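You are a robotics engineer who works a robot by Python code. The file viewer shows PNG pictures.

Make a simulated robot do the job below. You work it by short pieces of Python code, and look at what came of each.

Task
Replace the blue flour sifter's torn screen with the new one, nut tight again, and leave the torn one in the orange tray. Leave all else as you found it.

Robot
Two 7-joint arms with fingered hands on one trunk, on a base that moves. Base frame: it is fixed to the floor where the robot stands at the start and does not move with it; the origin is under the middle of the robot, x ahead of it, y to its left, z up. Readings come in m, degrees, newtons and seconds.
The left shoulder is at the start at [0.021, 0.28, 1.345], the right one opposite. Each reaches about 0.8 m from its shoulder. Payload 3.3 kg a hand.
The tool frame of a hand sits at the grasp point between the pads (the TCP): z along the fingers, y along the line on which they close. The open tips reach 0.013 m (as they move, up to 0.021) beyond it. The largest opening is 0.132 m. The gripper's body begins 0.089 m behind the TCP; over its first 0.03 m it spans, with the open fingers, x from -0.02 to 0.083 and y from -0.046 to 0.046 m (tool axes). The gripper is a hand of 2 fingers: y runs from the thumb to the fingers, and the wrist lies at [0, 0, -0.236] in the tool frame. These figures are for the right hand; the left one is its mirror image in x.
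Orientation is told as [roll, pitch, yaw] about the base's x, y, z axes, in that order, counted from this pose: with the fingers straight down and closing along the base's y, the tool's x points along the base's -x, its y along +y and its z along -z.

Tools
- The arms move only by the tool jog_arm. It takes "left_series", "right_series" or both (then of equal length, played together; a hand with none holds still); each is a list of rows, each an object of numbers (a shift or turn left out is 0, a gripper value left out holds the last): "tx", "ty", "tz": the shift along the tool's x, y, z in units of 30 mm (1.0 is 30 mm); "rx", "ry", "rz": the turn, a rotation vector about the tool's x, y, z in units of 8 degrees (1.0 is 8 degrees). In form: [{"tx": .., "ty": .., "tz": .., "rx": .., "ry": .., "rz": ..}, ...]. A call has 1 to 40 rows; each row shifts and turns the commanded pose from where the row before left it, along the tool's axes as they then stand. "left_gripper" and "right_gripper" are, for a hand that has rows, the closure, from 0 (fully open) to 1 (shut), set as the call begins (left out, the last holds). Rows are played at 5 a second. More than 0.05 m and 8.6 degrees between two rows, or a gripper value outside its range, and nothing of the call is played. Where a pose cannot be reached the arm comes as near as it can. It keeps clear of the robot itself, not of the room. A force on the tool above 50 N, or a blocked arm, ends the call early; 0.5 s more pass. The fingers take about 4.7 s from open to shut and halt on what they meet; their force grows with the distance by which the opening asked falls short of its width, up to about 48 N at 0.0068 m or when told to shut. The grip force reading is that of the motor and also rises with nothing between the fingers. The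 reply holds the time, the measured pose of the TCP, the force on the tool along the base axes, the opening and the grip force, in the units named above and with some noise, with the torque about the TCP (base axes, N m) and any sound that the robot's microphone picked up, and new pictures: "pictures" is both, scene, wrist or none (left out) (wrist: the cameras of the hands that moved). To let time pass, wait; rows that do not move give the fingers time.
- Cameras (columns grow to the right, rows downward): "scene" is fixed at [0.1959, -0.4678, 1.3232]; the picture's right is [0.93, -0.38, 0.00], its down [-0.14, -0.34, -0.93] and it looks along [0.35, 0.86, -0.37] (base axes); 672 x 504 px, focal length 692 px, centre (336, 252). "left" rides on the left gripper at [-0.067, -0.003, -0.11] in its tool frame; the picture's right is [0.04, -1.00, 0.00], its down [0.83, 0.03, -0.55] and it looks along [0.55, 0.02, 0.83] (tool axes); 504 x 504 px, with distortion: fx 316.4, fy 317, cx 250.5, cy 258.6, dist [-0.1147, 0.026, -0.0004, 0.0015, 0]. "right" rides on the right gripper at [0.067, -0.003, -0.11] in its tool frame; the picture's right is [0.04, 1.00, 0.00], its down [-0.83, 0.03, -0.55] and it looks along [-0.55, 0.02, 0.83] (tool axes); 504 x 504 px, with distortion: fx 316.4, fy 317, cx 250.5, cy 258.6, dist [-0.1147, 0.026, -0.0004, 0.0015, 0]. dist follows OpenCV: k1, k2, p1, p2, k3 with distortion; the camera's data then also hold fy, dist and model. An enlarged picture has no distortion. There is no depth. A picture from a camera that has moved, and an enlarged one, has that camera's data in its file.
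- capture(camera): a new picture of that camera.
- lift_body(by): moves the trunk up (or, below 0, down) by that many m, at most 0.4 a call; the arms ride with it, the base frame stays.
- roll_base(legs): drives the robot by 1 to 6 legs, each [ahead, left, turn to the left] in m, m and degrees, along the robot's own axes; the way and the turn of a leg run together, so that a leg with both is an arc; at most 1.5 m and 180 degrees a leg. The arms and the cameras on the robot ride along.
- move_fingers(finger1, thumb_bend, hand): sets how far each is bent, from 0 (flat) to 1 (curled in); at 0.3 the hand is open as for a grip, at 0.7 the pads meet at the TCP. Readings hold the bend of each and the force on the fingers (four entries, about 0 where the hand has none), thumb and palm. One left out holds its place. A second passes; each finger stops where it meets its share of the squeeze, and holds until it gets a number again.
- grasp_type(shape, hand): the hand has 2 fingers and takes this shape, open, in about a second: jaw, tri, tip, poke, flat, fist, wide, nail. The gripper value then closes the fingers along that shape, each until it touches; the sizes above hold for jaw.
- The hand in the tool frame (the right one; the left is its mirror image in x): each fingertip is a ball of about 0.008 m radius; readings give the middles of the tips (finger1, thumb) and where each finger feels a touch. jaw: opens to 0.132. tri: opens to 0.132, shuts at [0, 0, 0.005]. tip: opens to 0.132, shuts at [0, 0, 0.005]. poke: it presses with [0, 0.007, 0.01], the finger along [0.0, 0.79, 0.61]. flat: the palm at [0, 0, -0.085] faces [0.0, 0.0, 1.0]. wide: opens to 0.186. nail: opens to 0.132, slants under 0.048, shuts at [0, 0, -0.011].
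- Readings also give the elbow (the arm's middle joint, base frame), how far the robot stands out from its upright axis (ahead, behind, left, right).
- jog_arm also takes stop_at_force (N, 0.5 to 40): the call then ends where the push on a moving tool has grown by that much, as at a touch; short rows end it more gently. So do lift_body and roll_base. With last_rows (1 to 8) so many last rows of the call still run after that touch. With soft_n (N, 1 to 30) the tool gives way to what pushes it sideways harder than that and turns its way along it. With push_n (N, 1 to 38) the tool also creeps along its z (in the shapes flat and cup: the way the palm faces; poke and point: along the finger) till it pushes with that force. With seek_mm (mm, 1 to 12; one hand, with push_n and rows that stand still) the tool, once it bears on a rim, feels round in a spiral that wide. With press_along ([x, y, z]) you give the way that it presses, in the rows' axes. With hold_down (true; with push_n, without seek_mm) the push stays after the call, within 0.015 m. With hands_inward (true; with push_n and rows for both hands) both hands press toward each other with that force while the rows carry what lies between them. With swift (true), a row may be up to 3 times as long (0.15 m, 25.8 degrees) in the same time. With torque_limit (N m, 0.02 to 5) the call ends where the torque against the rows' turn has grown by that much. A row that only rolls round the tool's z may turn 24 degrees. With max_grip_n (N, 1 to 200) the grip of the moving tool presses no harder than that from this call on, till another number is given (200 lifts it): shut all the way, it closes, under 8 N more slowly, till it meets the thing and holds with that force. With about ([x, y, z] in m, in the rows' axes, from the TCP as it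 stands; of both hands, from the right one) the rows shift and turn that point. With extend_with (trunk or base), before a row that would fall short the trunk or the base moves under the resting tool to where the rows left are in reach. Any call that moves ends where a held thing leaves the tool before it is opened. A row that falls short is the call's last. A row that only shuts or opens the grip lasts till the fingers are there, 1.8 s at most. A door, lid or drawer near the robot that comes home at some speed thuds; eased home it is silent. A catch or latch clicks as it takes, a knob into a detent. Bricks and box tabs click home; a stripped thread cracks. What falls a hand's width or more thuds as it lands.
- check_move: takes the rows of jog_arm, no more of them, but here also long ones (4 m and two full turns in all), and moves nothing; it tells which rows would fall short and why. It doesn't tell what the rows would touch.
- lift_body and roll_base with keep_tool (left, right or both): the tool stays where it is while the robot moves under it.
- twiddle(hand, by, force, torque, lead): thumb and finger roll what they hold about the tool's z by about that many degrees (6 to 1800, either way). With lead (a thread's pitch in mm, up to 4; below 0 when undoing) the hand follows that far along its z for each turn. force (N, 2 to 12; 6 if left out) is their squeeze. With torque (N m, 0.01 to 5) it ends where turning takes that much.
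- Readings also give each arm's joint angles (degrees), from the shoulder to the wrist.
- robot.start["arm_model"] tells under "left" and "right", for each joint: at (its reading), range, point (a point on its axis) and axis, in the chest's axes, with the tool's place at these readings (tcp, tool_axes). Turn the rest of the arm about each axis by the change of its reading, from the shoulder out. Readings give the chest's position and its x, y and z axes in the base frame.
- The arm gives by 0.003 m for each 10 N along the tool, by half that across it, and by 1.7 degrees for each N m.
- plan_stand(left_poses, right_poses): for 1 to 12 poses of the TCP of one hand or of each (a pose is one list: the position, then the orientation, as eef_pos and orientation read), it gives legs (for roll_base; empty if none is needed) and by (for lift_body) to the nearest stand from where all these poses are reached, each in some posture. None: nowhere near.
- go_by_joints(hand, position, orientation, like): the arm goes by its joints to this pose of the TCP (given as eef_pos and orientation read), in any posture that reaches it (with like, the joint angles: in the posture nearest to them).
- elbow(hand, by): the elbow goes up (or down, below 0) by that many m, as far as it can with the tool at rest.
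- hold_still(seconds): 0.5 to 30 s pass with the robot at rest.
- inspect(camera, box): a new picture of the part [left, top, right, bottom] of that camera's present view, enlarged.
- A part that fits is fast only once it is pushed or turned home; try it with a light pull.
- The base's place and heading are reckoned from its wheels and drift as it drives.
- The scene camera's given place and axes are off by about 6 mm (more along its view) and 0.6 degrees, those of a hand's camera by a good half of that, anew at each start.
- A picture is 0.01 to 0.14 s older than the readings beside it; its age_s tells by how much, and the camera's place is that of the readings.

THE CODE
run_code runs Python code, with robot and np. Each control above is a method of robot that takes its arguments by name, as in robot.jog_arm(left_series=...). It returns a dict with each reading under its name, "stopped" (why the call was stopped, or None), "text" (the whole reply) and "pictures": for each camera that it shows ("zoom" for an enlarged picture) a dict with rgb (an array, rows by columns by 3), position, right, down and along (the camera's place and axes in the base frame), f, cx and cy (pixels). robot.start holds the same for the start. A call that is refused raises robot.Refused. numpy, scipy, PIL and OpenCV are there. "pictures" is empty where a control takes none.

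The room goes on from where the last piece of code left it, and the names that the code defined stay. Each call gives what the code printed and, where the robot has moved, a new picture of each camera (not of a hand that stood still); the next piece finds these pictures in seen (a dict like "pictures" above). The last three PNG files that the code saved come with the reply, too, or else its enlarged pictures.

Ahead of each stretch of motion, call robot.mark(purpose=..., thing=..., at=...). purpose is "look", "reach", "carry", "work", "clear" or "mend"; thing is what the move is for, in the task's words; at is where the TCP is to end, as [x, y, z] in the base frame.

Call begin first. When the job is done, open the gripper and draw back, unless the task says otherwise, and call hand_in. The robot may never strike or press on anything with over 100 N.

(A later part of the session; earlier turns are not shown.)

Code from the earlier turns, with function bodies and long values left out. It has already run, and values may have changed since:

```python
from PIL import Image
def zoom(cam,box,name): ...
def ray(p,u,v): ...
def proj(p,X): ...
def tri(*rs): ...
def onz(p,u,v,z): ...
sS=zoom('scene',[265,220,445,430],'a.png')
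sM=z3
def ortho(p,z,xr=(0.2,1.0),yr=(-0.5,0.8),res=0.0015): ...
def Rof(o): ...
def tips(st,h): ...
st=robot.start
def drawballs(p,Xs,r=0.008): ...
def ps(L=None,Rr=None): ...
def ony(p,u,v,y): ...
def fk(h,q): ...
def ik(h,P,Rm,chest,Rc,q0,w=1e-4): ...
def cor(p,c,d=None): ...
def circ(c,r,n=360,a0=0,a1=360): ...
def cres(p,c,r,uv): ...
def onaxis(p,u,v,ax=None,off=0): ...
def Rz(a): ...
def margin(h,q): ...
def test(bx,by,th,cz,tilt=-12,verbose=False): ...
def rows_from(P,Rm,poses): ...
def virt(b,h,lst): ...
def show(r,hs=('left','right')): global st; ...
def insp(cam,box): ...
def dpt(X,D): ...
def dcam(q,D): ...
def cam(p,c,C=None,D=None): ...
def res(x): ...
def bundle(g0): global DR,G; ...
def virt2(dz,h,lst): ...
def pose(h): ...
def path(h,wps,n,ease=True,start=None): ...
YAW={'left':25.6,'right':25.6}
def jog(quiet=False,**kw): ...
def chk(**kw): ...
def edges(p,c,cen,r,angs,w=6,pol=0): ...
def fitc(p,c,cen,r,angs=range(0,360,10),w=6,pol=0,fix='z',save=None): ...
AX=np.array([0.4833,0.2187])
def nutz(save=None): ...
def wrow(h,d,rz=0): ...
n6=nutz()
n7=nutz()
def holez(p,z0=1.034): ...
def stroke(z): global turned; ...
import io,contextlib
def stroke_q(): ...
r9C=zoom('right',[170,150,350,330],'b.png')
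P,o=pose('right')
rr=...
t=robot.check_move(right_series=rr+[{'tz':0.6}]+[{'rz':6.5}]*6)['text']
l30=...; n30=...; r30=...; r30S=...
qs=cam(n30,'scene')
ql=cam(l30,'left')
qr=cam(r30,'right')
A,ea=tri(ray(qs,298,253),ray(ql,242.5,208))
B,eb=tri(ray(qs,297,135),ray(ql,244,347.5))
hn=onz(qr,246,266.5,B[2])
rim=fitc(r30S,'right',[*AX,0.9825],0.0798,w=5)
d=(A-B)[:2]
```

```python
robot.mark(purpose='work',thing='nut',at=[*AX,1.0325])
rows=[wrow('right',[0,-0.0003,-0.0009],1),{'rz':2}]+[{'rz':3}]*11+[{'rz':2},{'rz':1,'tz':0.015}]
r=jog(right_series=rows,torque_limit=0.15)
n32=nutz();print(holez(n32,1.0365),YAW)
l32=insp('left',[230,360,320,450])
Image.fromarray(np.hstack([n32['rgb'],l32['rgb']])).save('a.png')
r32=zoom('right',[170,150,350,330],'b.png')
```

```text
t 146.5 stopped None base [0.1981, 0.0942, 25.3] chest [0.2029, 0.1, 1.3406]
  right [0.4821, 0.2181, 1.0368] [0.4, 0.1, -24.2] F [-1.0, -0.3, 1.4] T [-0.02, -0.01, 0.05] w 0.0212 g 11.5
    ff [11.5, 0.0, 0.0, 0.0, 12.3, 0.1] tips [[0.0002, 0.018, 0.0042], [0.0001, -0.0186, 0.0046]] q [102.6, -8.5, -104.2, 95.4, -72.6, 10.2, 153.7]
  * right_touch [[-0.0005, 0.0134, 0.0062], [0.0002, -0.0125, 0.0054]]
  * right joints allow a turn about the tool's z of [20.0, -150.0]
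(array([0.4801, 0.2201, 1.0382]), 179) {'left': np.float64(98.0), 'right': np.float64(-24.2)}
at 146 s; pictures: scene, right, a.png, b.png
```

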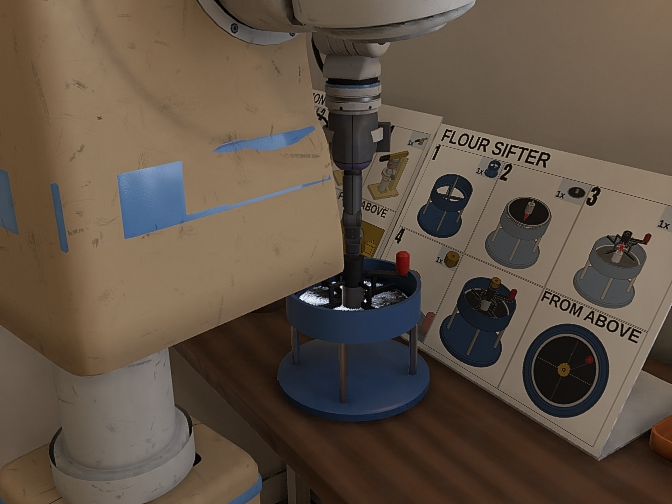

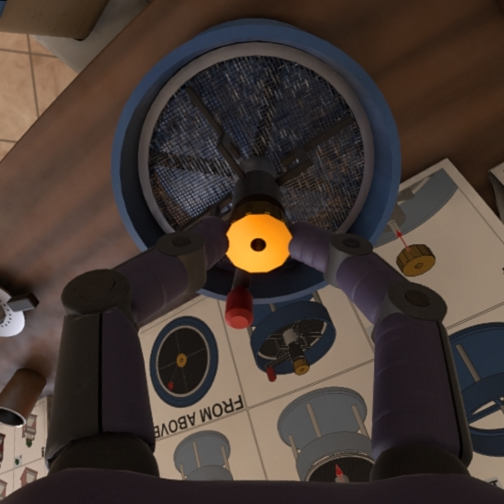

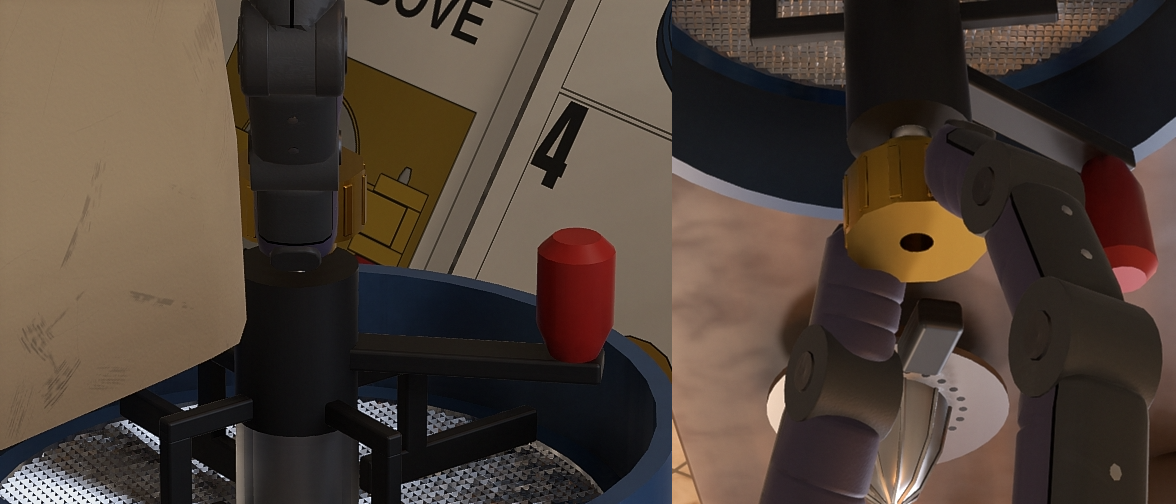

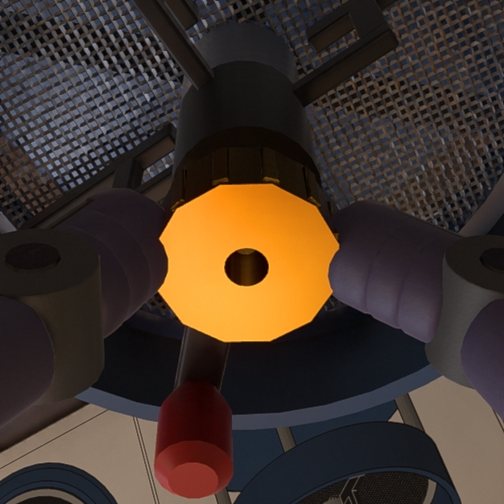

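```python
done=312
def regrip(n_grip):
    jog(right_series=[{}],right_gripper=0.72)
    ztop=1.0372-done/360*0.001
    P,o=pose('right')
    d=np.r_[(np.array([0.4833,0.2192])-P[:2])*0.5,(ztop-0.001)-P[2]]
    jog(right_series=[wrow('right',d,-1)]+[{'rz':-284/12/8}]*12+[{'rz':-1}])
    hz=holez(nutz(),ztop)[0]
    jog(right_series=[{}],right_gripper=1.0,max_grip_n=n_grip)
    return hz,ztop
for i in range(3):
    with contextlib.redirect_stdout(io.StringIO()) as f:
        hz,ztop=regrip(11)
    print('nut',hz,'expected',ztop,'F',st['right_mean force'],st['right_eef_pos'])
    if abs(hz[2]-ztop)>0.0004:break
    r=jog(right_series=[{'rz':1,'tz':0.02}]+[{'rz':284/12/8}]*12+[{'rz':1,'tz':0.008}],torque_limit=0.13)
    if r['stopped']:break
    done+=300
print(done)
l33=insp('left',[230,360,320,450]);r33=insp('right',[170,150,350,330])
Image.fromarray(np.hstack([l33['rgb'],r33['rgb']])).save('a.png')
```

```text
nut [0.4836 0.2186 1.0364] expected 1.0363333333333333 F [0.02, -0.06, 0.15] [0.4822, 0.2174, 1.0343]
t 155.9 stopped None base [0.1981, 0.0942, 25.3] chest [0.2048, 0.1014, 1.3391]
  right [0.4839, 0.2195, 1.0327] [0.2, -0.4, -24.3] F [0.6, 2.9, 0.1] T [0.05, -0.03, 0.03] w 0.0213 g 11.1
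    ff [11.5, 0.0, 0.0, 0.0, 8.4, 0.0] tips [[-0.0002, 0.0192, 0.0048], [-0.0001, -0.0184, 0.0042]] q [102.3, -8.7, -104.1, 95.4, -73.3, 9.8, 154.0]
  * right_touch [[-0.0008, 0.0138, 0.0053], [0.0011, -0.0133, 0.0035]]
  * right joints allow a turn about the tool's z of [20.0, -150.0]
nut [0.4836 0.2186 1.0355] expected 1.0354999999999999 F [-0.85, -1.2, 0.12] [0.4823, 0.2187, 1.0334]
t 165.2 stopped None base [0.1981, 0.0943, 25.3] chest [0.2028, 0.1, 1.3397]
  right [0.4825, 0.2201, 1.0334] [0.0, -0.2, -24.2] F [-2.4, 1.6, 0.4] T [0.02, 0.01, 0.02] w 0.0239 g 10.8
    ff [8.3, 0.0, 0.1, 0.0, 8.3, 0.0] tips [[0.0003, 0.0194, 0.006], [0.0, -0.0178, 0.0035]] q [103.0, -8.9, -105.1, 95.1, -72.0, 10.8, 153.9]
  * right_touch [[-0.0002, 0.0143, 0.0046], [-0.0003, -0.0111, 0.0042]]
  * right joints allow a turn about the tool's z of [20.0, -150.0]
nut [0.4836 0.2186 1.0347] expected 1.0346666666666666 F [-0.13, 0.03, 0.1] [0.4846, 0.22, 1.0329]
t 174.0 stopped None base [0.1981, 0.0943, 25.3] chest [0.2036, 0.1009, 1.3418]
  right [0.4828, 0.2193, 1.0319] [0.1, -0.3, -23.9] F [-0.3, 1.8, -0.6] T [0.01, 0.0, 0.03] w 0.0239 g 11.2
    ff [9.6, 0.1, 0.1, 0.0, 8.7, 0.0] tips [[0.0007, 0.0189, 0.0054], [0.0005, -0.0183, 0.0042]] q [103.3, -9.1, -105.8, 95.4, -71.1, 10.6, 154.0]
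  * right_touch [[-0.0007, 0.0139, 0.0049], [0.0008, -0.0129, 0.0035]]
  * right joints allow a turn about the tool's z of [20.0, -140.0]
1212
at 174 s; pictures: scene, right, a.png
```

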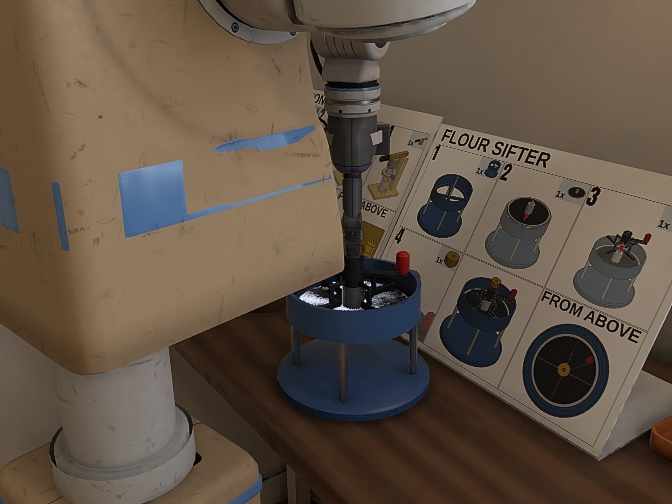

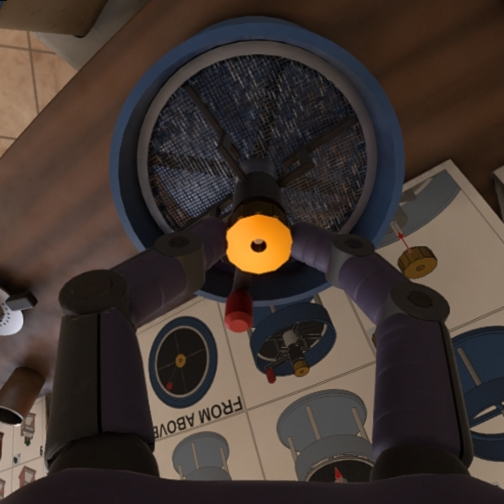

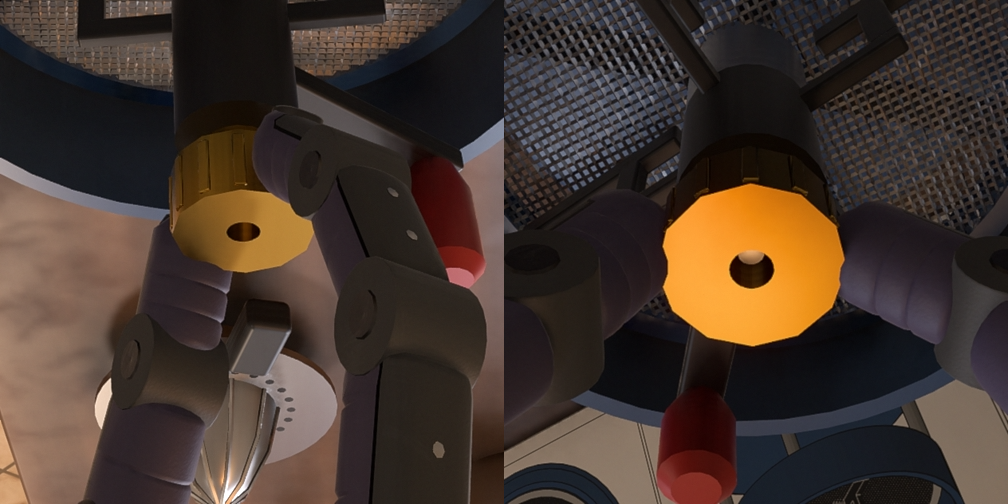

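```python
Z0=holez(sM,1.033)[0][2]
jog(right_series=[{}],right_gripper=0.72)
P,o=pose('right')
d=np.r_[(np.array([0.4833,0.2192])-P[:2])*0.5,1.0322-P[2]]
jog(right_series=[wrow('right',d,-1)]+[{'rz':-307/13/8}]*13)
hz=holez(nutz(),1.0338)[0];rem=(hz[2]-Z0)*360000;print(Z0,hz,'remaining deg',rem,'n7 check',(holez(n7)[0][2]-Z0)*360000,'n6',(holez(n6,1.0334)[0][2]-Z0)*360000)
jog(right_series=[{}],right_gripper=1.0,max_grip_n=42)
r34=insp('right',[170,150,350,330]);Y0=YAW['right']
if 150<rem<290:
    a=rem-45-8;n=int(np.ceil(a/20))
    r=jog(right_series=[{'rz':1,'tz':0.015}]+[{'rz':float(a/n/8)}]*n+[{'rz':1},{'rz':0.75}]+[{'rz':0.5}]*6,torque_limit=0.25)
    r35=insp('right',[170,150,350,330]);n35=nutz()
    print('turned',Y0-YAW['right'],'left',(holez(n35,1.0333)[0][2]-Z0)*360000)
    Image.fromarray(np.hstack([r34['rgb'],r35['rgb']])).save('a.png')
    s35=insp('scene',[300,228,420,318]);Image.fromarray(np.hstack([sM['rgb'],s35['rgb']])).save('b.png')
```

```text
t 174.9 stopped None base [0.1981, 0.0942, 25.3] chest [0.2036, 0.1006, 1.3419]
  right [0.483, 0.2198, 1.0345] [0.1, -0.3, -23.8] F [0.2, 0.4, -0.4] T [-0.02, -0.01, 0.02] w 0.0373 g 0.0
    ff [0.0, 0.0, 0.1, 0.0, 0.0, 0.0] tips [[0.0002, 0.0259, 0.0054], [0.0001, -0.0278, 0.004]] q [103.4, -9.1, -105.7, 95.4, -71.2, 10.7, 153.9]
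  * left_mean force [-0.2, 0.04, -0.03]
  * right_mean force [-0.18, 0.51, -0.99]
  * right joints allow a turn about the tool's z of [20.0, -140.0]
t 178.2 stopped None base [0.1981, 0.0943, 25.3] chest [0.2031, 0.1007, 1.3415]
  right [0.4828, 0.2202, 1.0312] [0.2, -0.1, -68.8] F [-0.5, -0.7, 0.0] T [-0.03, 0.01, 0.03] w 0.0375 g 0.0
    ff [0.0, 0.1, 0.0, 0.1, 0.0, 0.0] tips [[0.0002, 0.0259, 0.0054], [0.0001, -0.0278, 0.004]] q [117.6, -14.9, -123.5, 99.0, -46.2, 20.1, -151.9]
  * right joints allow a turn about the tool's z of [330.0, 0.0]
1.033203357920456 [0.4836 0.2186 1.0339] remaining deg 244.2931418554295 n7 check 296.27329522686983 n6 87.1966940485791
t 180.0 stopped None base [0.1981, 0.0943, 25.3] chest [0.2032, 0.1007, 1.3414]
  right [0.4818, 0.22, 1.0298] [0.0, -0.2, -68.9] F [-3.1, -0.2, 0.7] T [-0.02, 0.01, 0.04] w 0.0229 g 42.0
    ff [37.4, 0.1, 0.0, 0.1, 39.7, 0.1] tips [[0.0, 0.019, 0.005], [0.0002, -0.0182, 0.0031]] q [117.4, -14.9, -123.5, 99.0, -46.2, 20.0, -151.7]
  * left_mean force [0.01, 0.1, 0.0]
  * right_mean force [-0.56, -0.06, 0.01]
  * right_touch [[-0.0018, 0.0121, 0.0041], [0.001, -0.0129, 0.0033]]
  * right joints allow a turn about the tool's z of [330.0, 0.0]
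t 185.0 stopped None base [0.1981, 0.0943, 25.3] chest [0.2043, 0.1002, 1.3396]
  right [0.4829, 0.2195, 1.0286] [-0.1, -0.2, 54.2] F [0.0, 1.1, -3.3] T [0.08, 0.06, 0.26] w 0.023 g 42.4
    ff [40.4, 0.0, 0.0, 0.0, 39.5, 0.1] tips [[0.0, 0.019, 0.005], [0.0002, -0.0182, 0.0031]] q [103.6, -9.3, -106.8, 95.3, -70.0, 11.1, 76.0]
  * right_touch [[-0.0013, 0.0148, 0.0045], [0.0012, -0.0124, 0.0032]]
  * right joints allow a turn about the tool's z of [100.0, -130.0]
turned 236.90000000000003 left 10.446487252275816
at 185 s; pictures: scene, right, a.png, b.png
```

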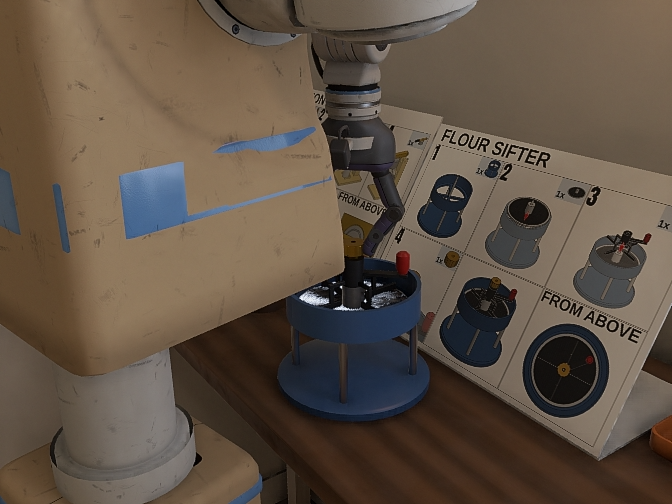

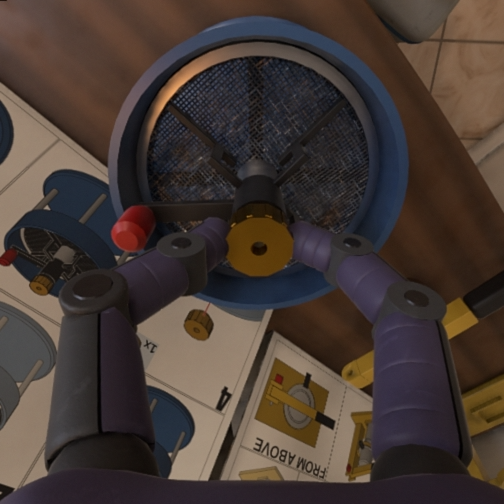

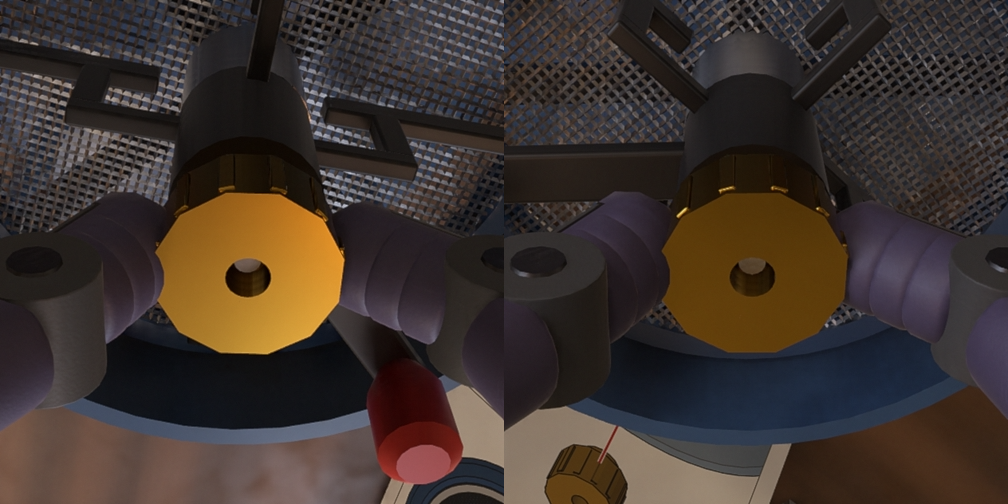

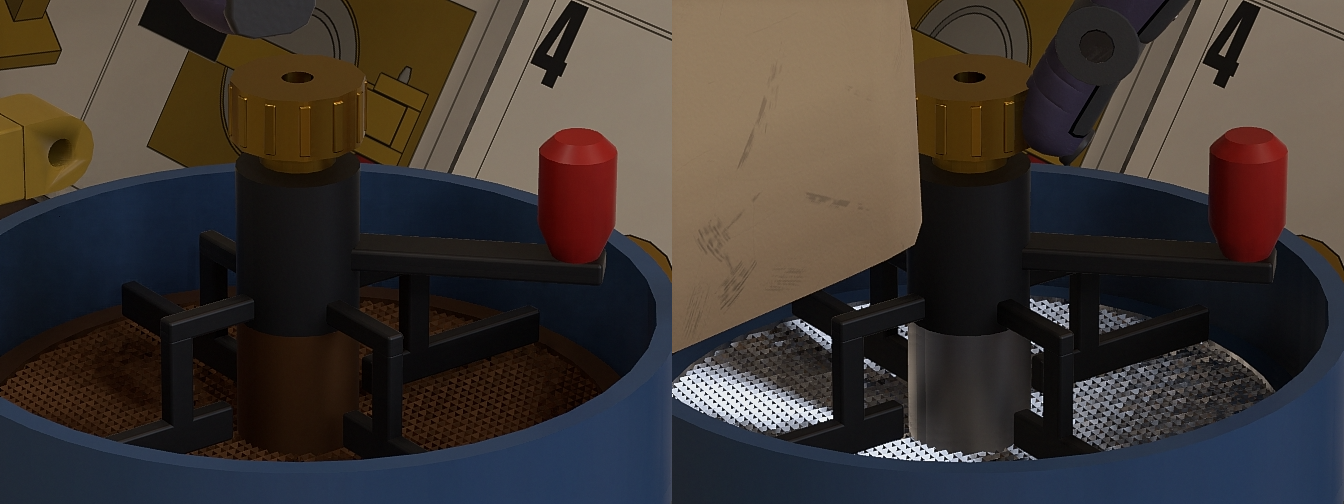

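```python
r=jog(right_series=[{'rz':0.375}]*4,torque_limit=0.25)
r36=insp('right',[170,150,350,330])
print('turned',Y0-YAW['right'],'left',[(holez(nutz(),1.0333)[0][2]-Z0)*360000 for i in range(3)])
Image.fromarray(np.hstack([r35['rgb'],r36['rgb']])).save('a.png')
s36=insp('scene',[300,228,420,318]);Image.fromarray(np.hstack([s35['rgb'],s36['rgb']])).save('b.png')
s36b=insp('scene',[265,220,445,430]);Image.fromarray(np.hstack([sS['rgb'],s36b['rgb']])).save('c.png')
print([l for l in r['text'].split('\n') if 'sound' in l.lower() or 'heard' in l.lower()])
```

```text
t 186.1 stopped None base [0.1981, 0.0943, 25.3] chest [0.2047, 0.1006, 1.3403]
  right [0.4829, 0.2193, 1.0287] [0.0, 0.0, 42.6] F [0.6, 0.7, -2.2] T [0.04, 0.07, 0.48] w 0.0229 g 42.2
    ff [42.4, 0.0, 0.1, 0.0, 42.3, 0.0] tips [[0.0002, 0.0181, 0.0049], [0.0002, -0.0182, 0.0031]] q [103.6, -9.2, -106.9, 95.3, -69.8, 11.1, 87.5]
  * right_touch [[-0.0013, 0.0135, 0.0052], [0.0004, -0.0135, 0.0025]]
  * right joints allow a turn about the tool's z of [90.0, -130.0]
turned 248.50000000000003 left [np.float64(-1.3417050751218795), np.float64(-0.3769986174440021), np.float64(-0.5327314681391471)]
[]
at 186 s; pictures: scene, right, a.png, b.png, c.png
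```

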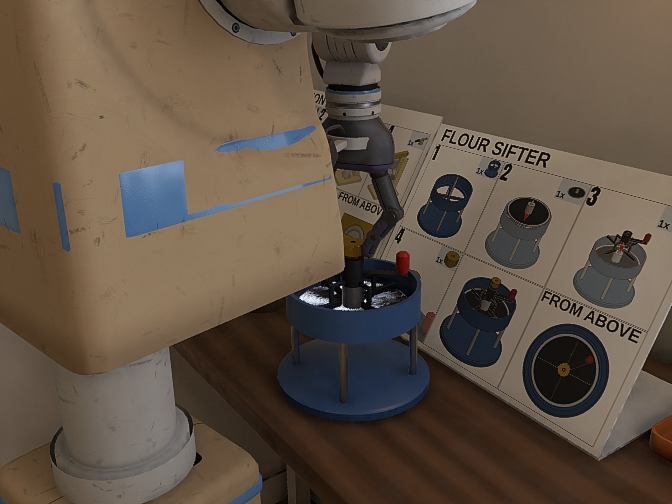

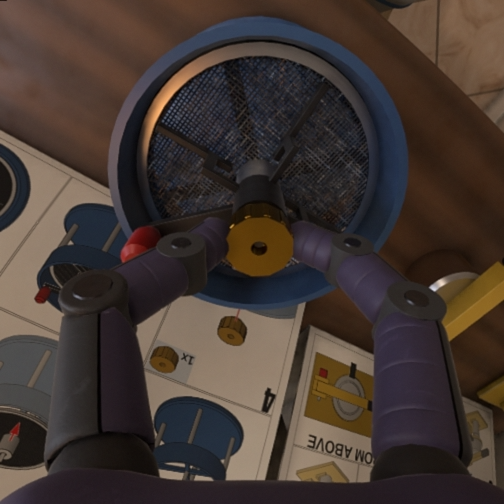

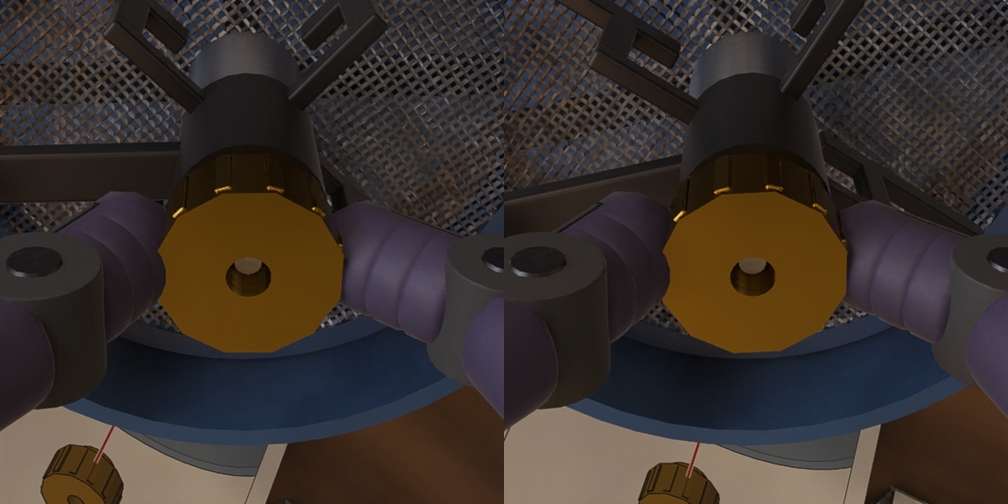

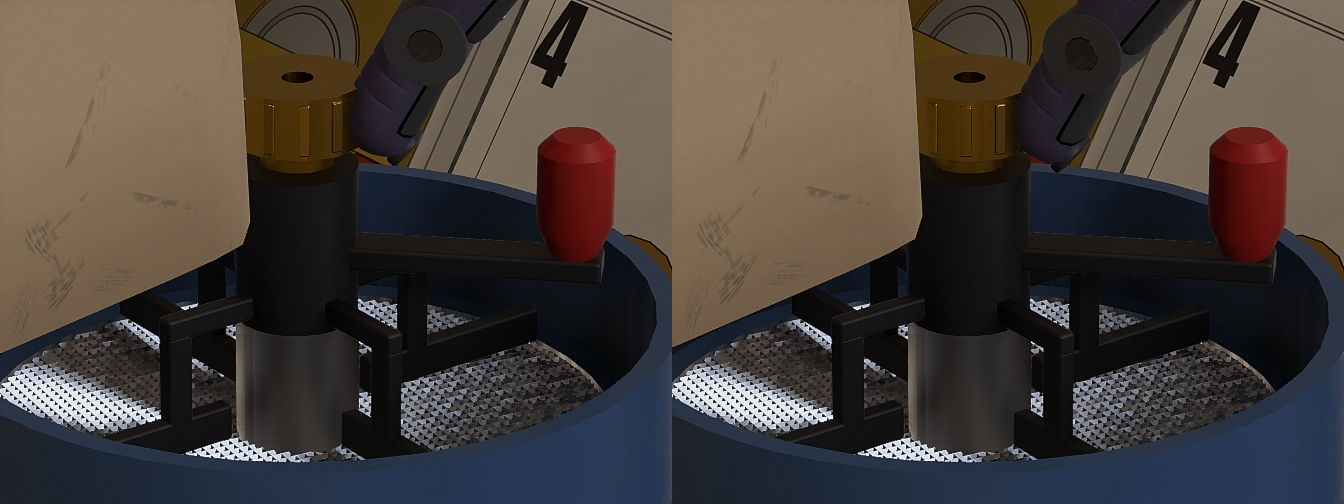

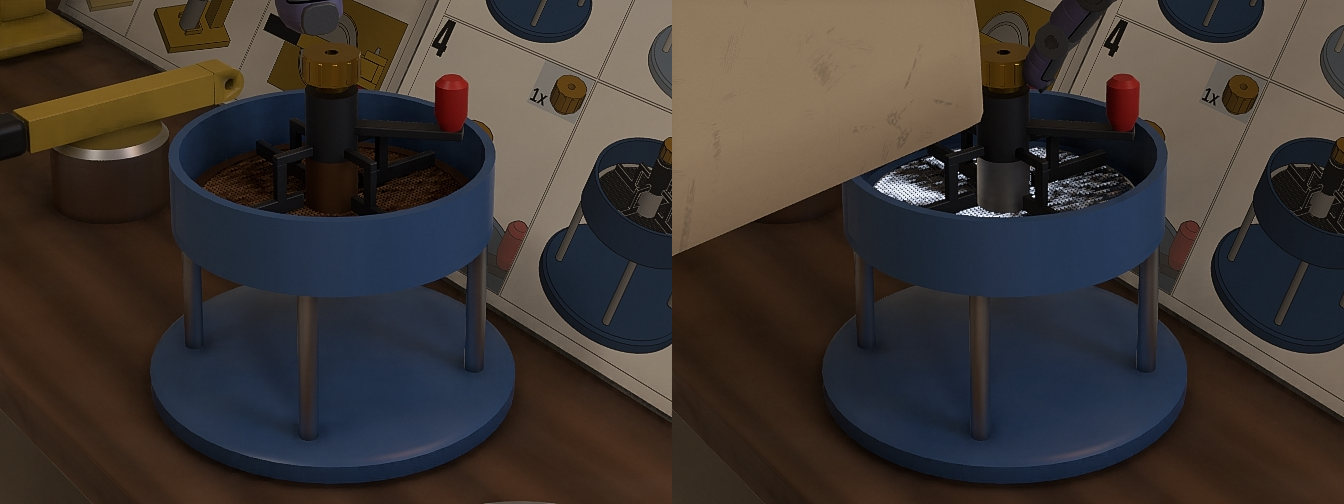

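```python
robot.mark(purpose='clear',thing='nut',at=[0.53,0.10,1.16])
jog(right_series=[{}],right_gripper=0.70)
P,o=pose('right')
rr=path('right',[([P[0],P[1],1.08],[0,0,42]),([0.53,0.10,1.16],[0,0,20])],16)
t=robot.check_move(right_series=rr)['text'];print(t)
if t.startswith('every'):
    r=jog(right_series=rr,right_gripper=0.0,left_series=[{}]*16,left_gripper=0.0)
    print('nut vs first height, deg',(holez(nutz(),1.0333)[0][2]-Z0)*360000)
    s37=insp('scene',[265,220,445,430]);Image.fromarray(np.hstack([sS['rgb'],s37['rgb']])).save('a.png')
```

```text
t 188.0 stopped None base [0.1981, 0.0943, 25.3] chest [0.2034, 0.1005, 1.3406]
  right [0.4827, 0.2188, 1.0296] [0.0, 0.0, 41.8] F [-0.4, 0.1, 0.6] T [0.0, -0.03, 0.02] w 0.0403 g 0.0
    ff [0.0, 0.0, 0.0, 0.0, 0.1, 0.0] tips [[-0.0002, 0.0284, 0.0038], [0.0006, -0.029, 0.0058]] q [103.4, -9.2, -106.9, 95.2, -69.9, 11.1, 88.2]
  * left_mean force [-0.11, -0.11, -0.07]
  * right_mean force [0.24, 0.25, -1.88]
  * right joints allow a turn about the tool's z of [90.0, -130.0]
every row is in reach
right fingertips at the last pose, as now bent (base frame): [[0.521, 0.127, 1.155], [0.54, 0.073, 1.155]]
t 191.7 stopped None base [0.1981, 0.0943, 25.3] chest [0.2037, 0.1005, 1.3406]
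  left [0.4349, 0.448, 1.1098] [0.2, -0.5, 97.9] F [-0.3, 0.1, -0.2] T [0.01, 0.0, 0.02] w 0.1314 g 0.1
    ff [0.0, 0.0, 0.1, 0.0, 0.0, 0.0] tips [[0.0004, 0.0741, 0.0042], [0.0003, -0.074, 0.0049]] q [119.7, 27.1, -114.0, 111.4, -71.8, 20.6, -25.5]
  right [0.5309, 0.1001, 1.1607] [0.1, 0.0, 20.0] F [0.5, 0.9, 0.5] T [0.02, 0.0, -0.03] w 0.1324 g 0.1
    ff [0.0, 0.1, 0.0, 0.1, 0.0, 0.0] tips [[-0.0002, 0.0743, 0.0047], [-0.0005, -0.0753, 0.0048]] q [127.3, 17.8, -103.6, 121.5, -69.4, 28.7, 110.4]
  * left joints allow a turn about the tool's z of [150.0, -200.0]
  * right joints allow a turn about the tool's z of [60.0, -280.0]
nut vs first height, deg -2.9483544897512814
at 192 s; pictures: scene, right, left, a.png
```

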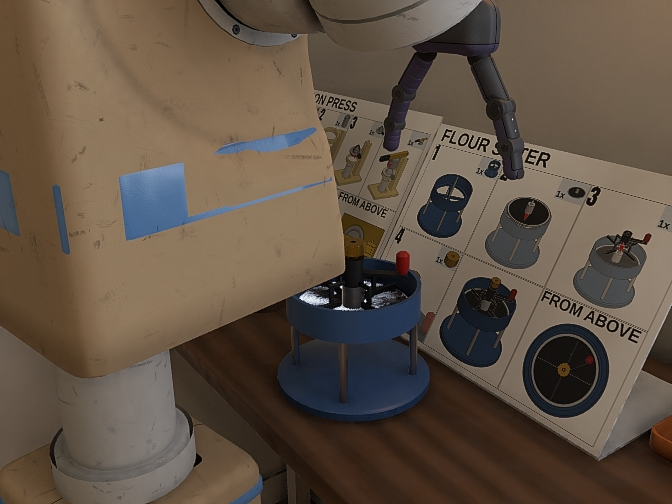

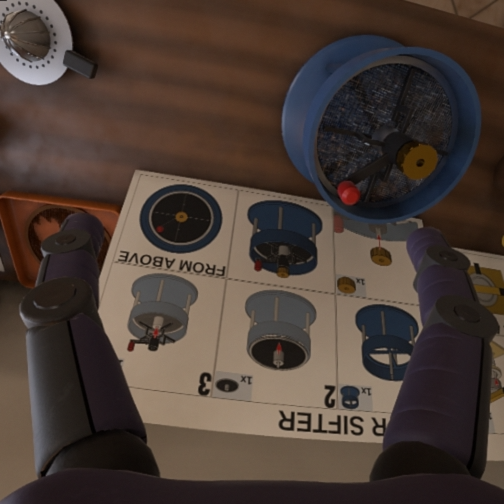

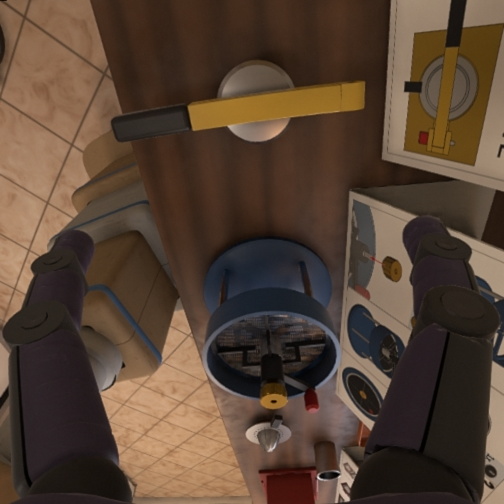

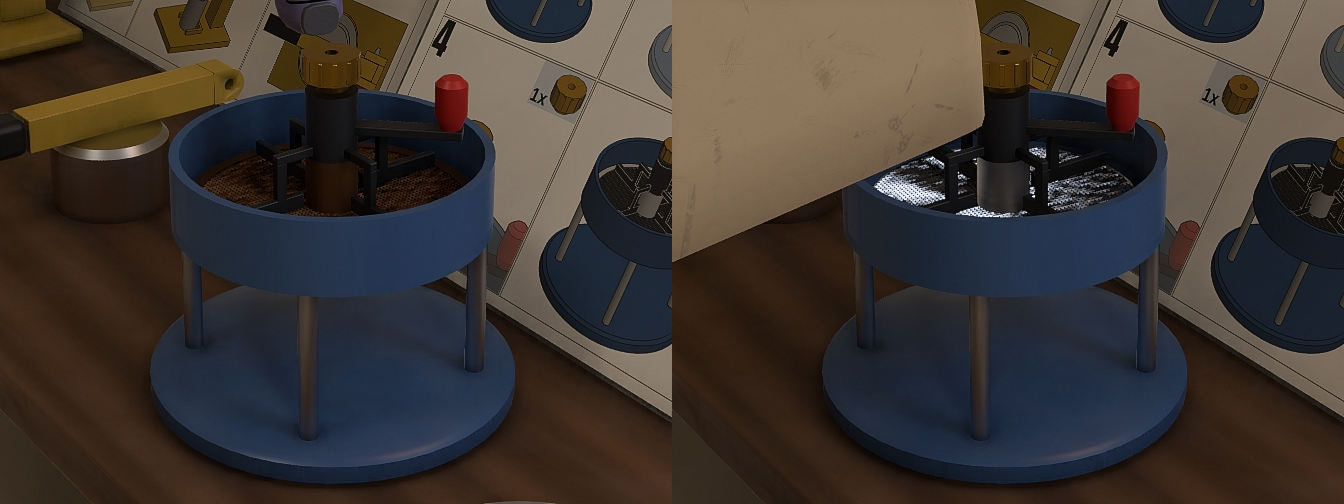

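Request:
hand_in()

```text
Handed in.
```

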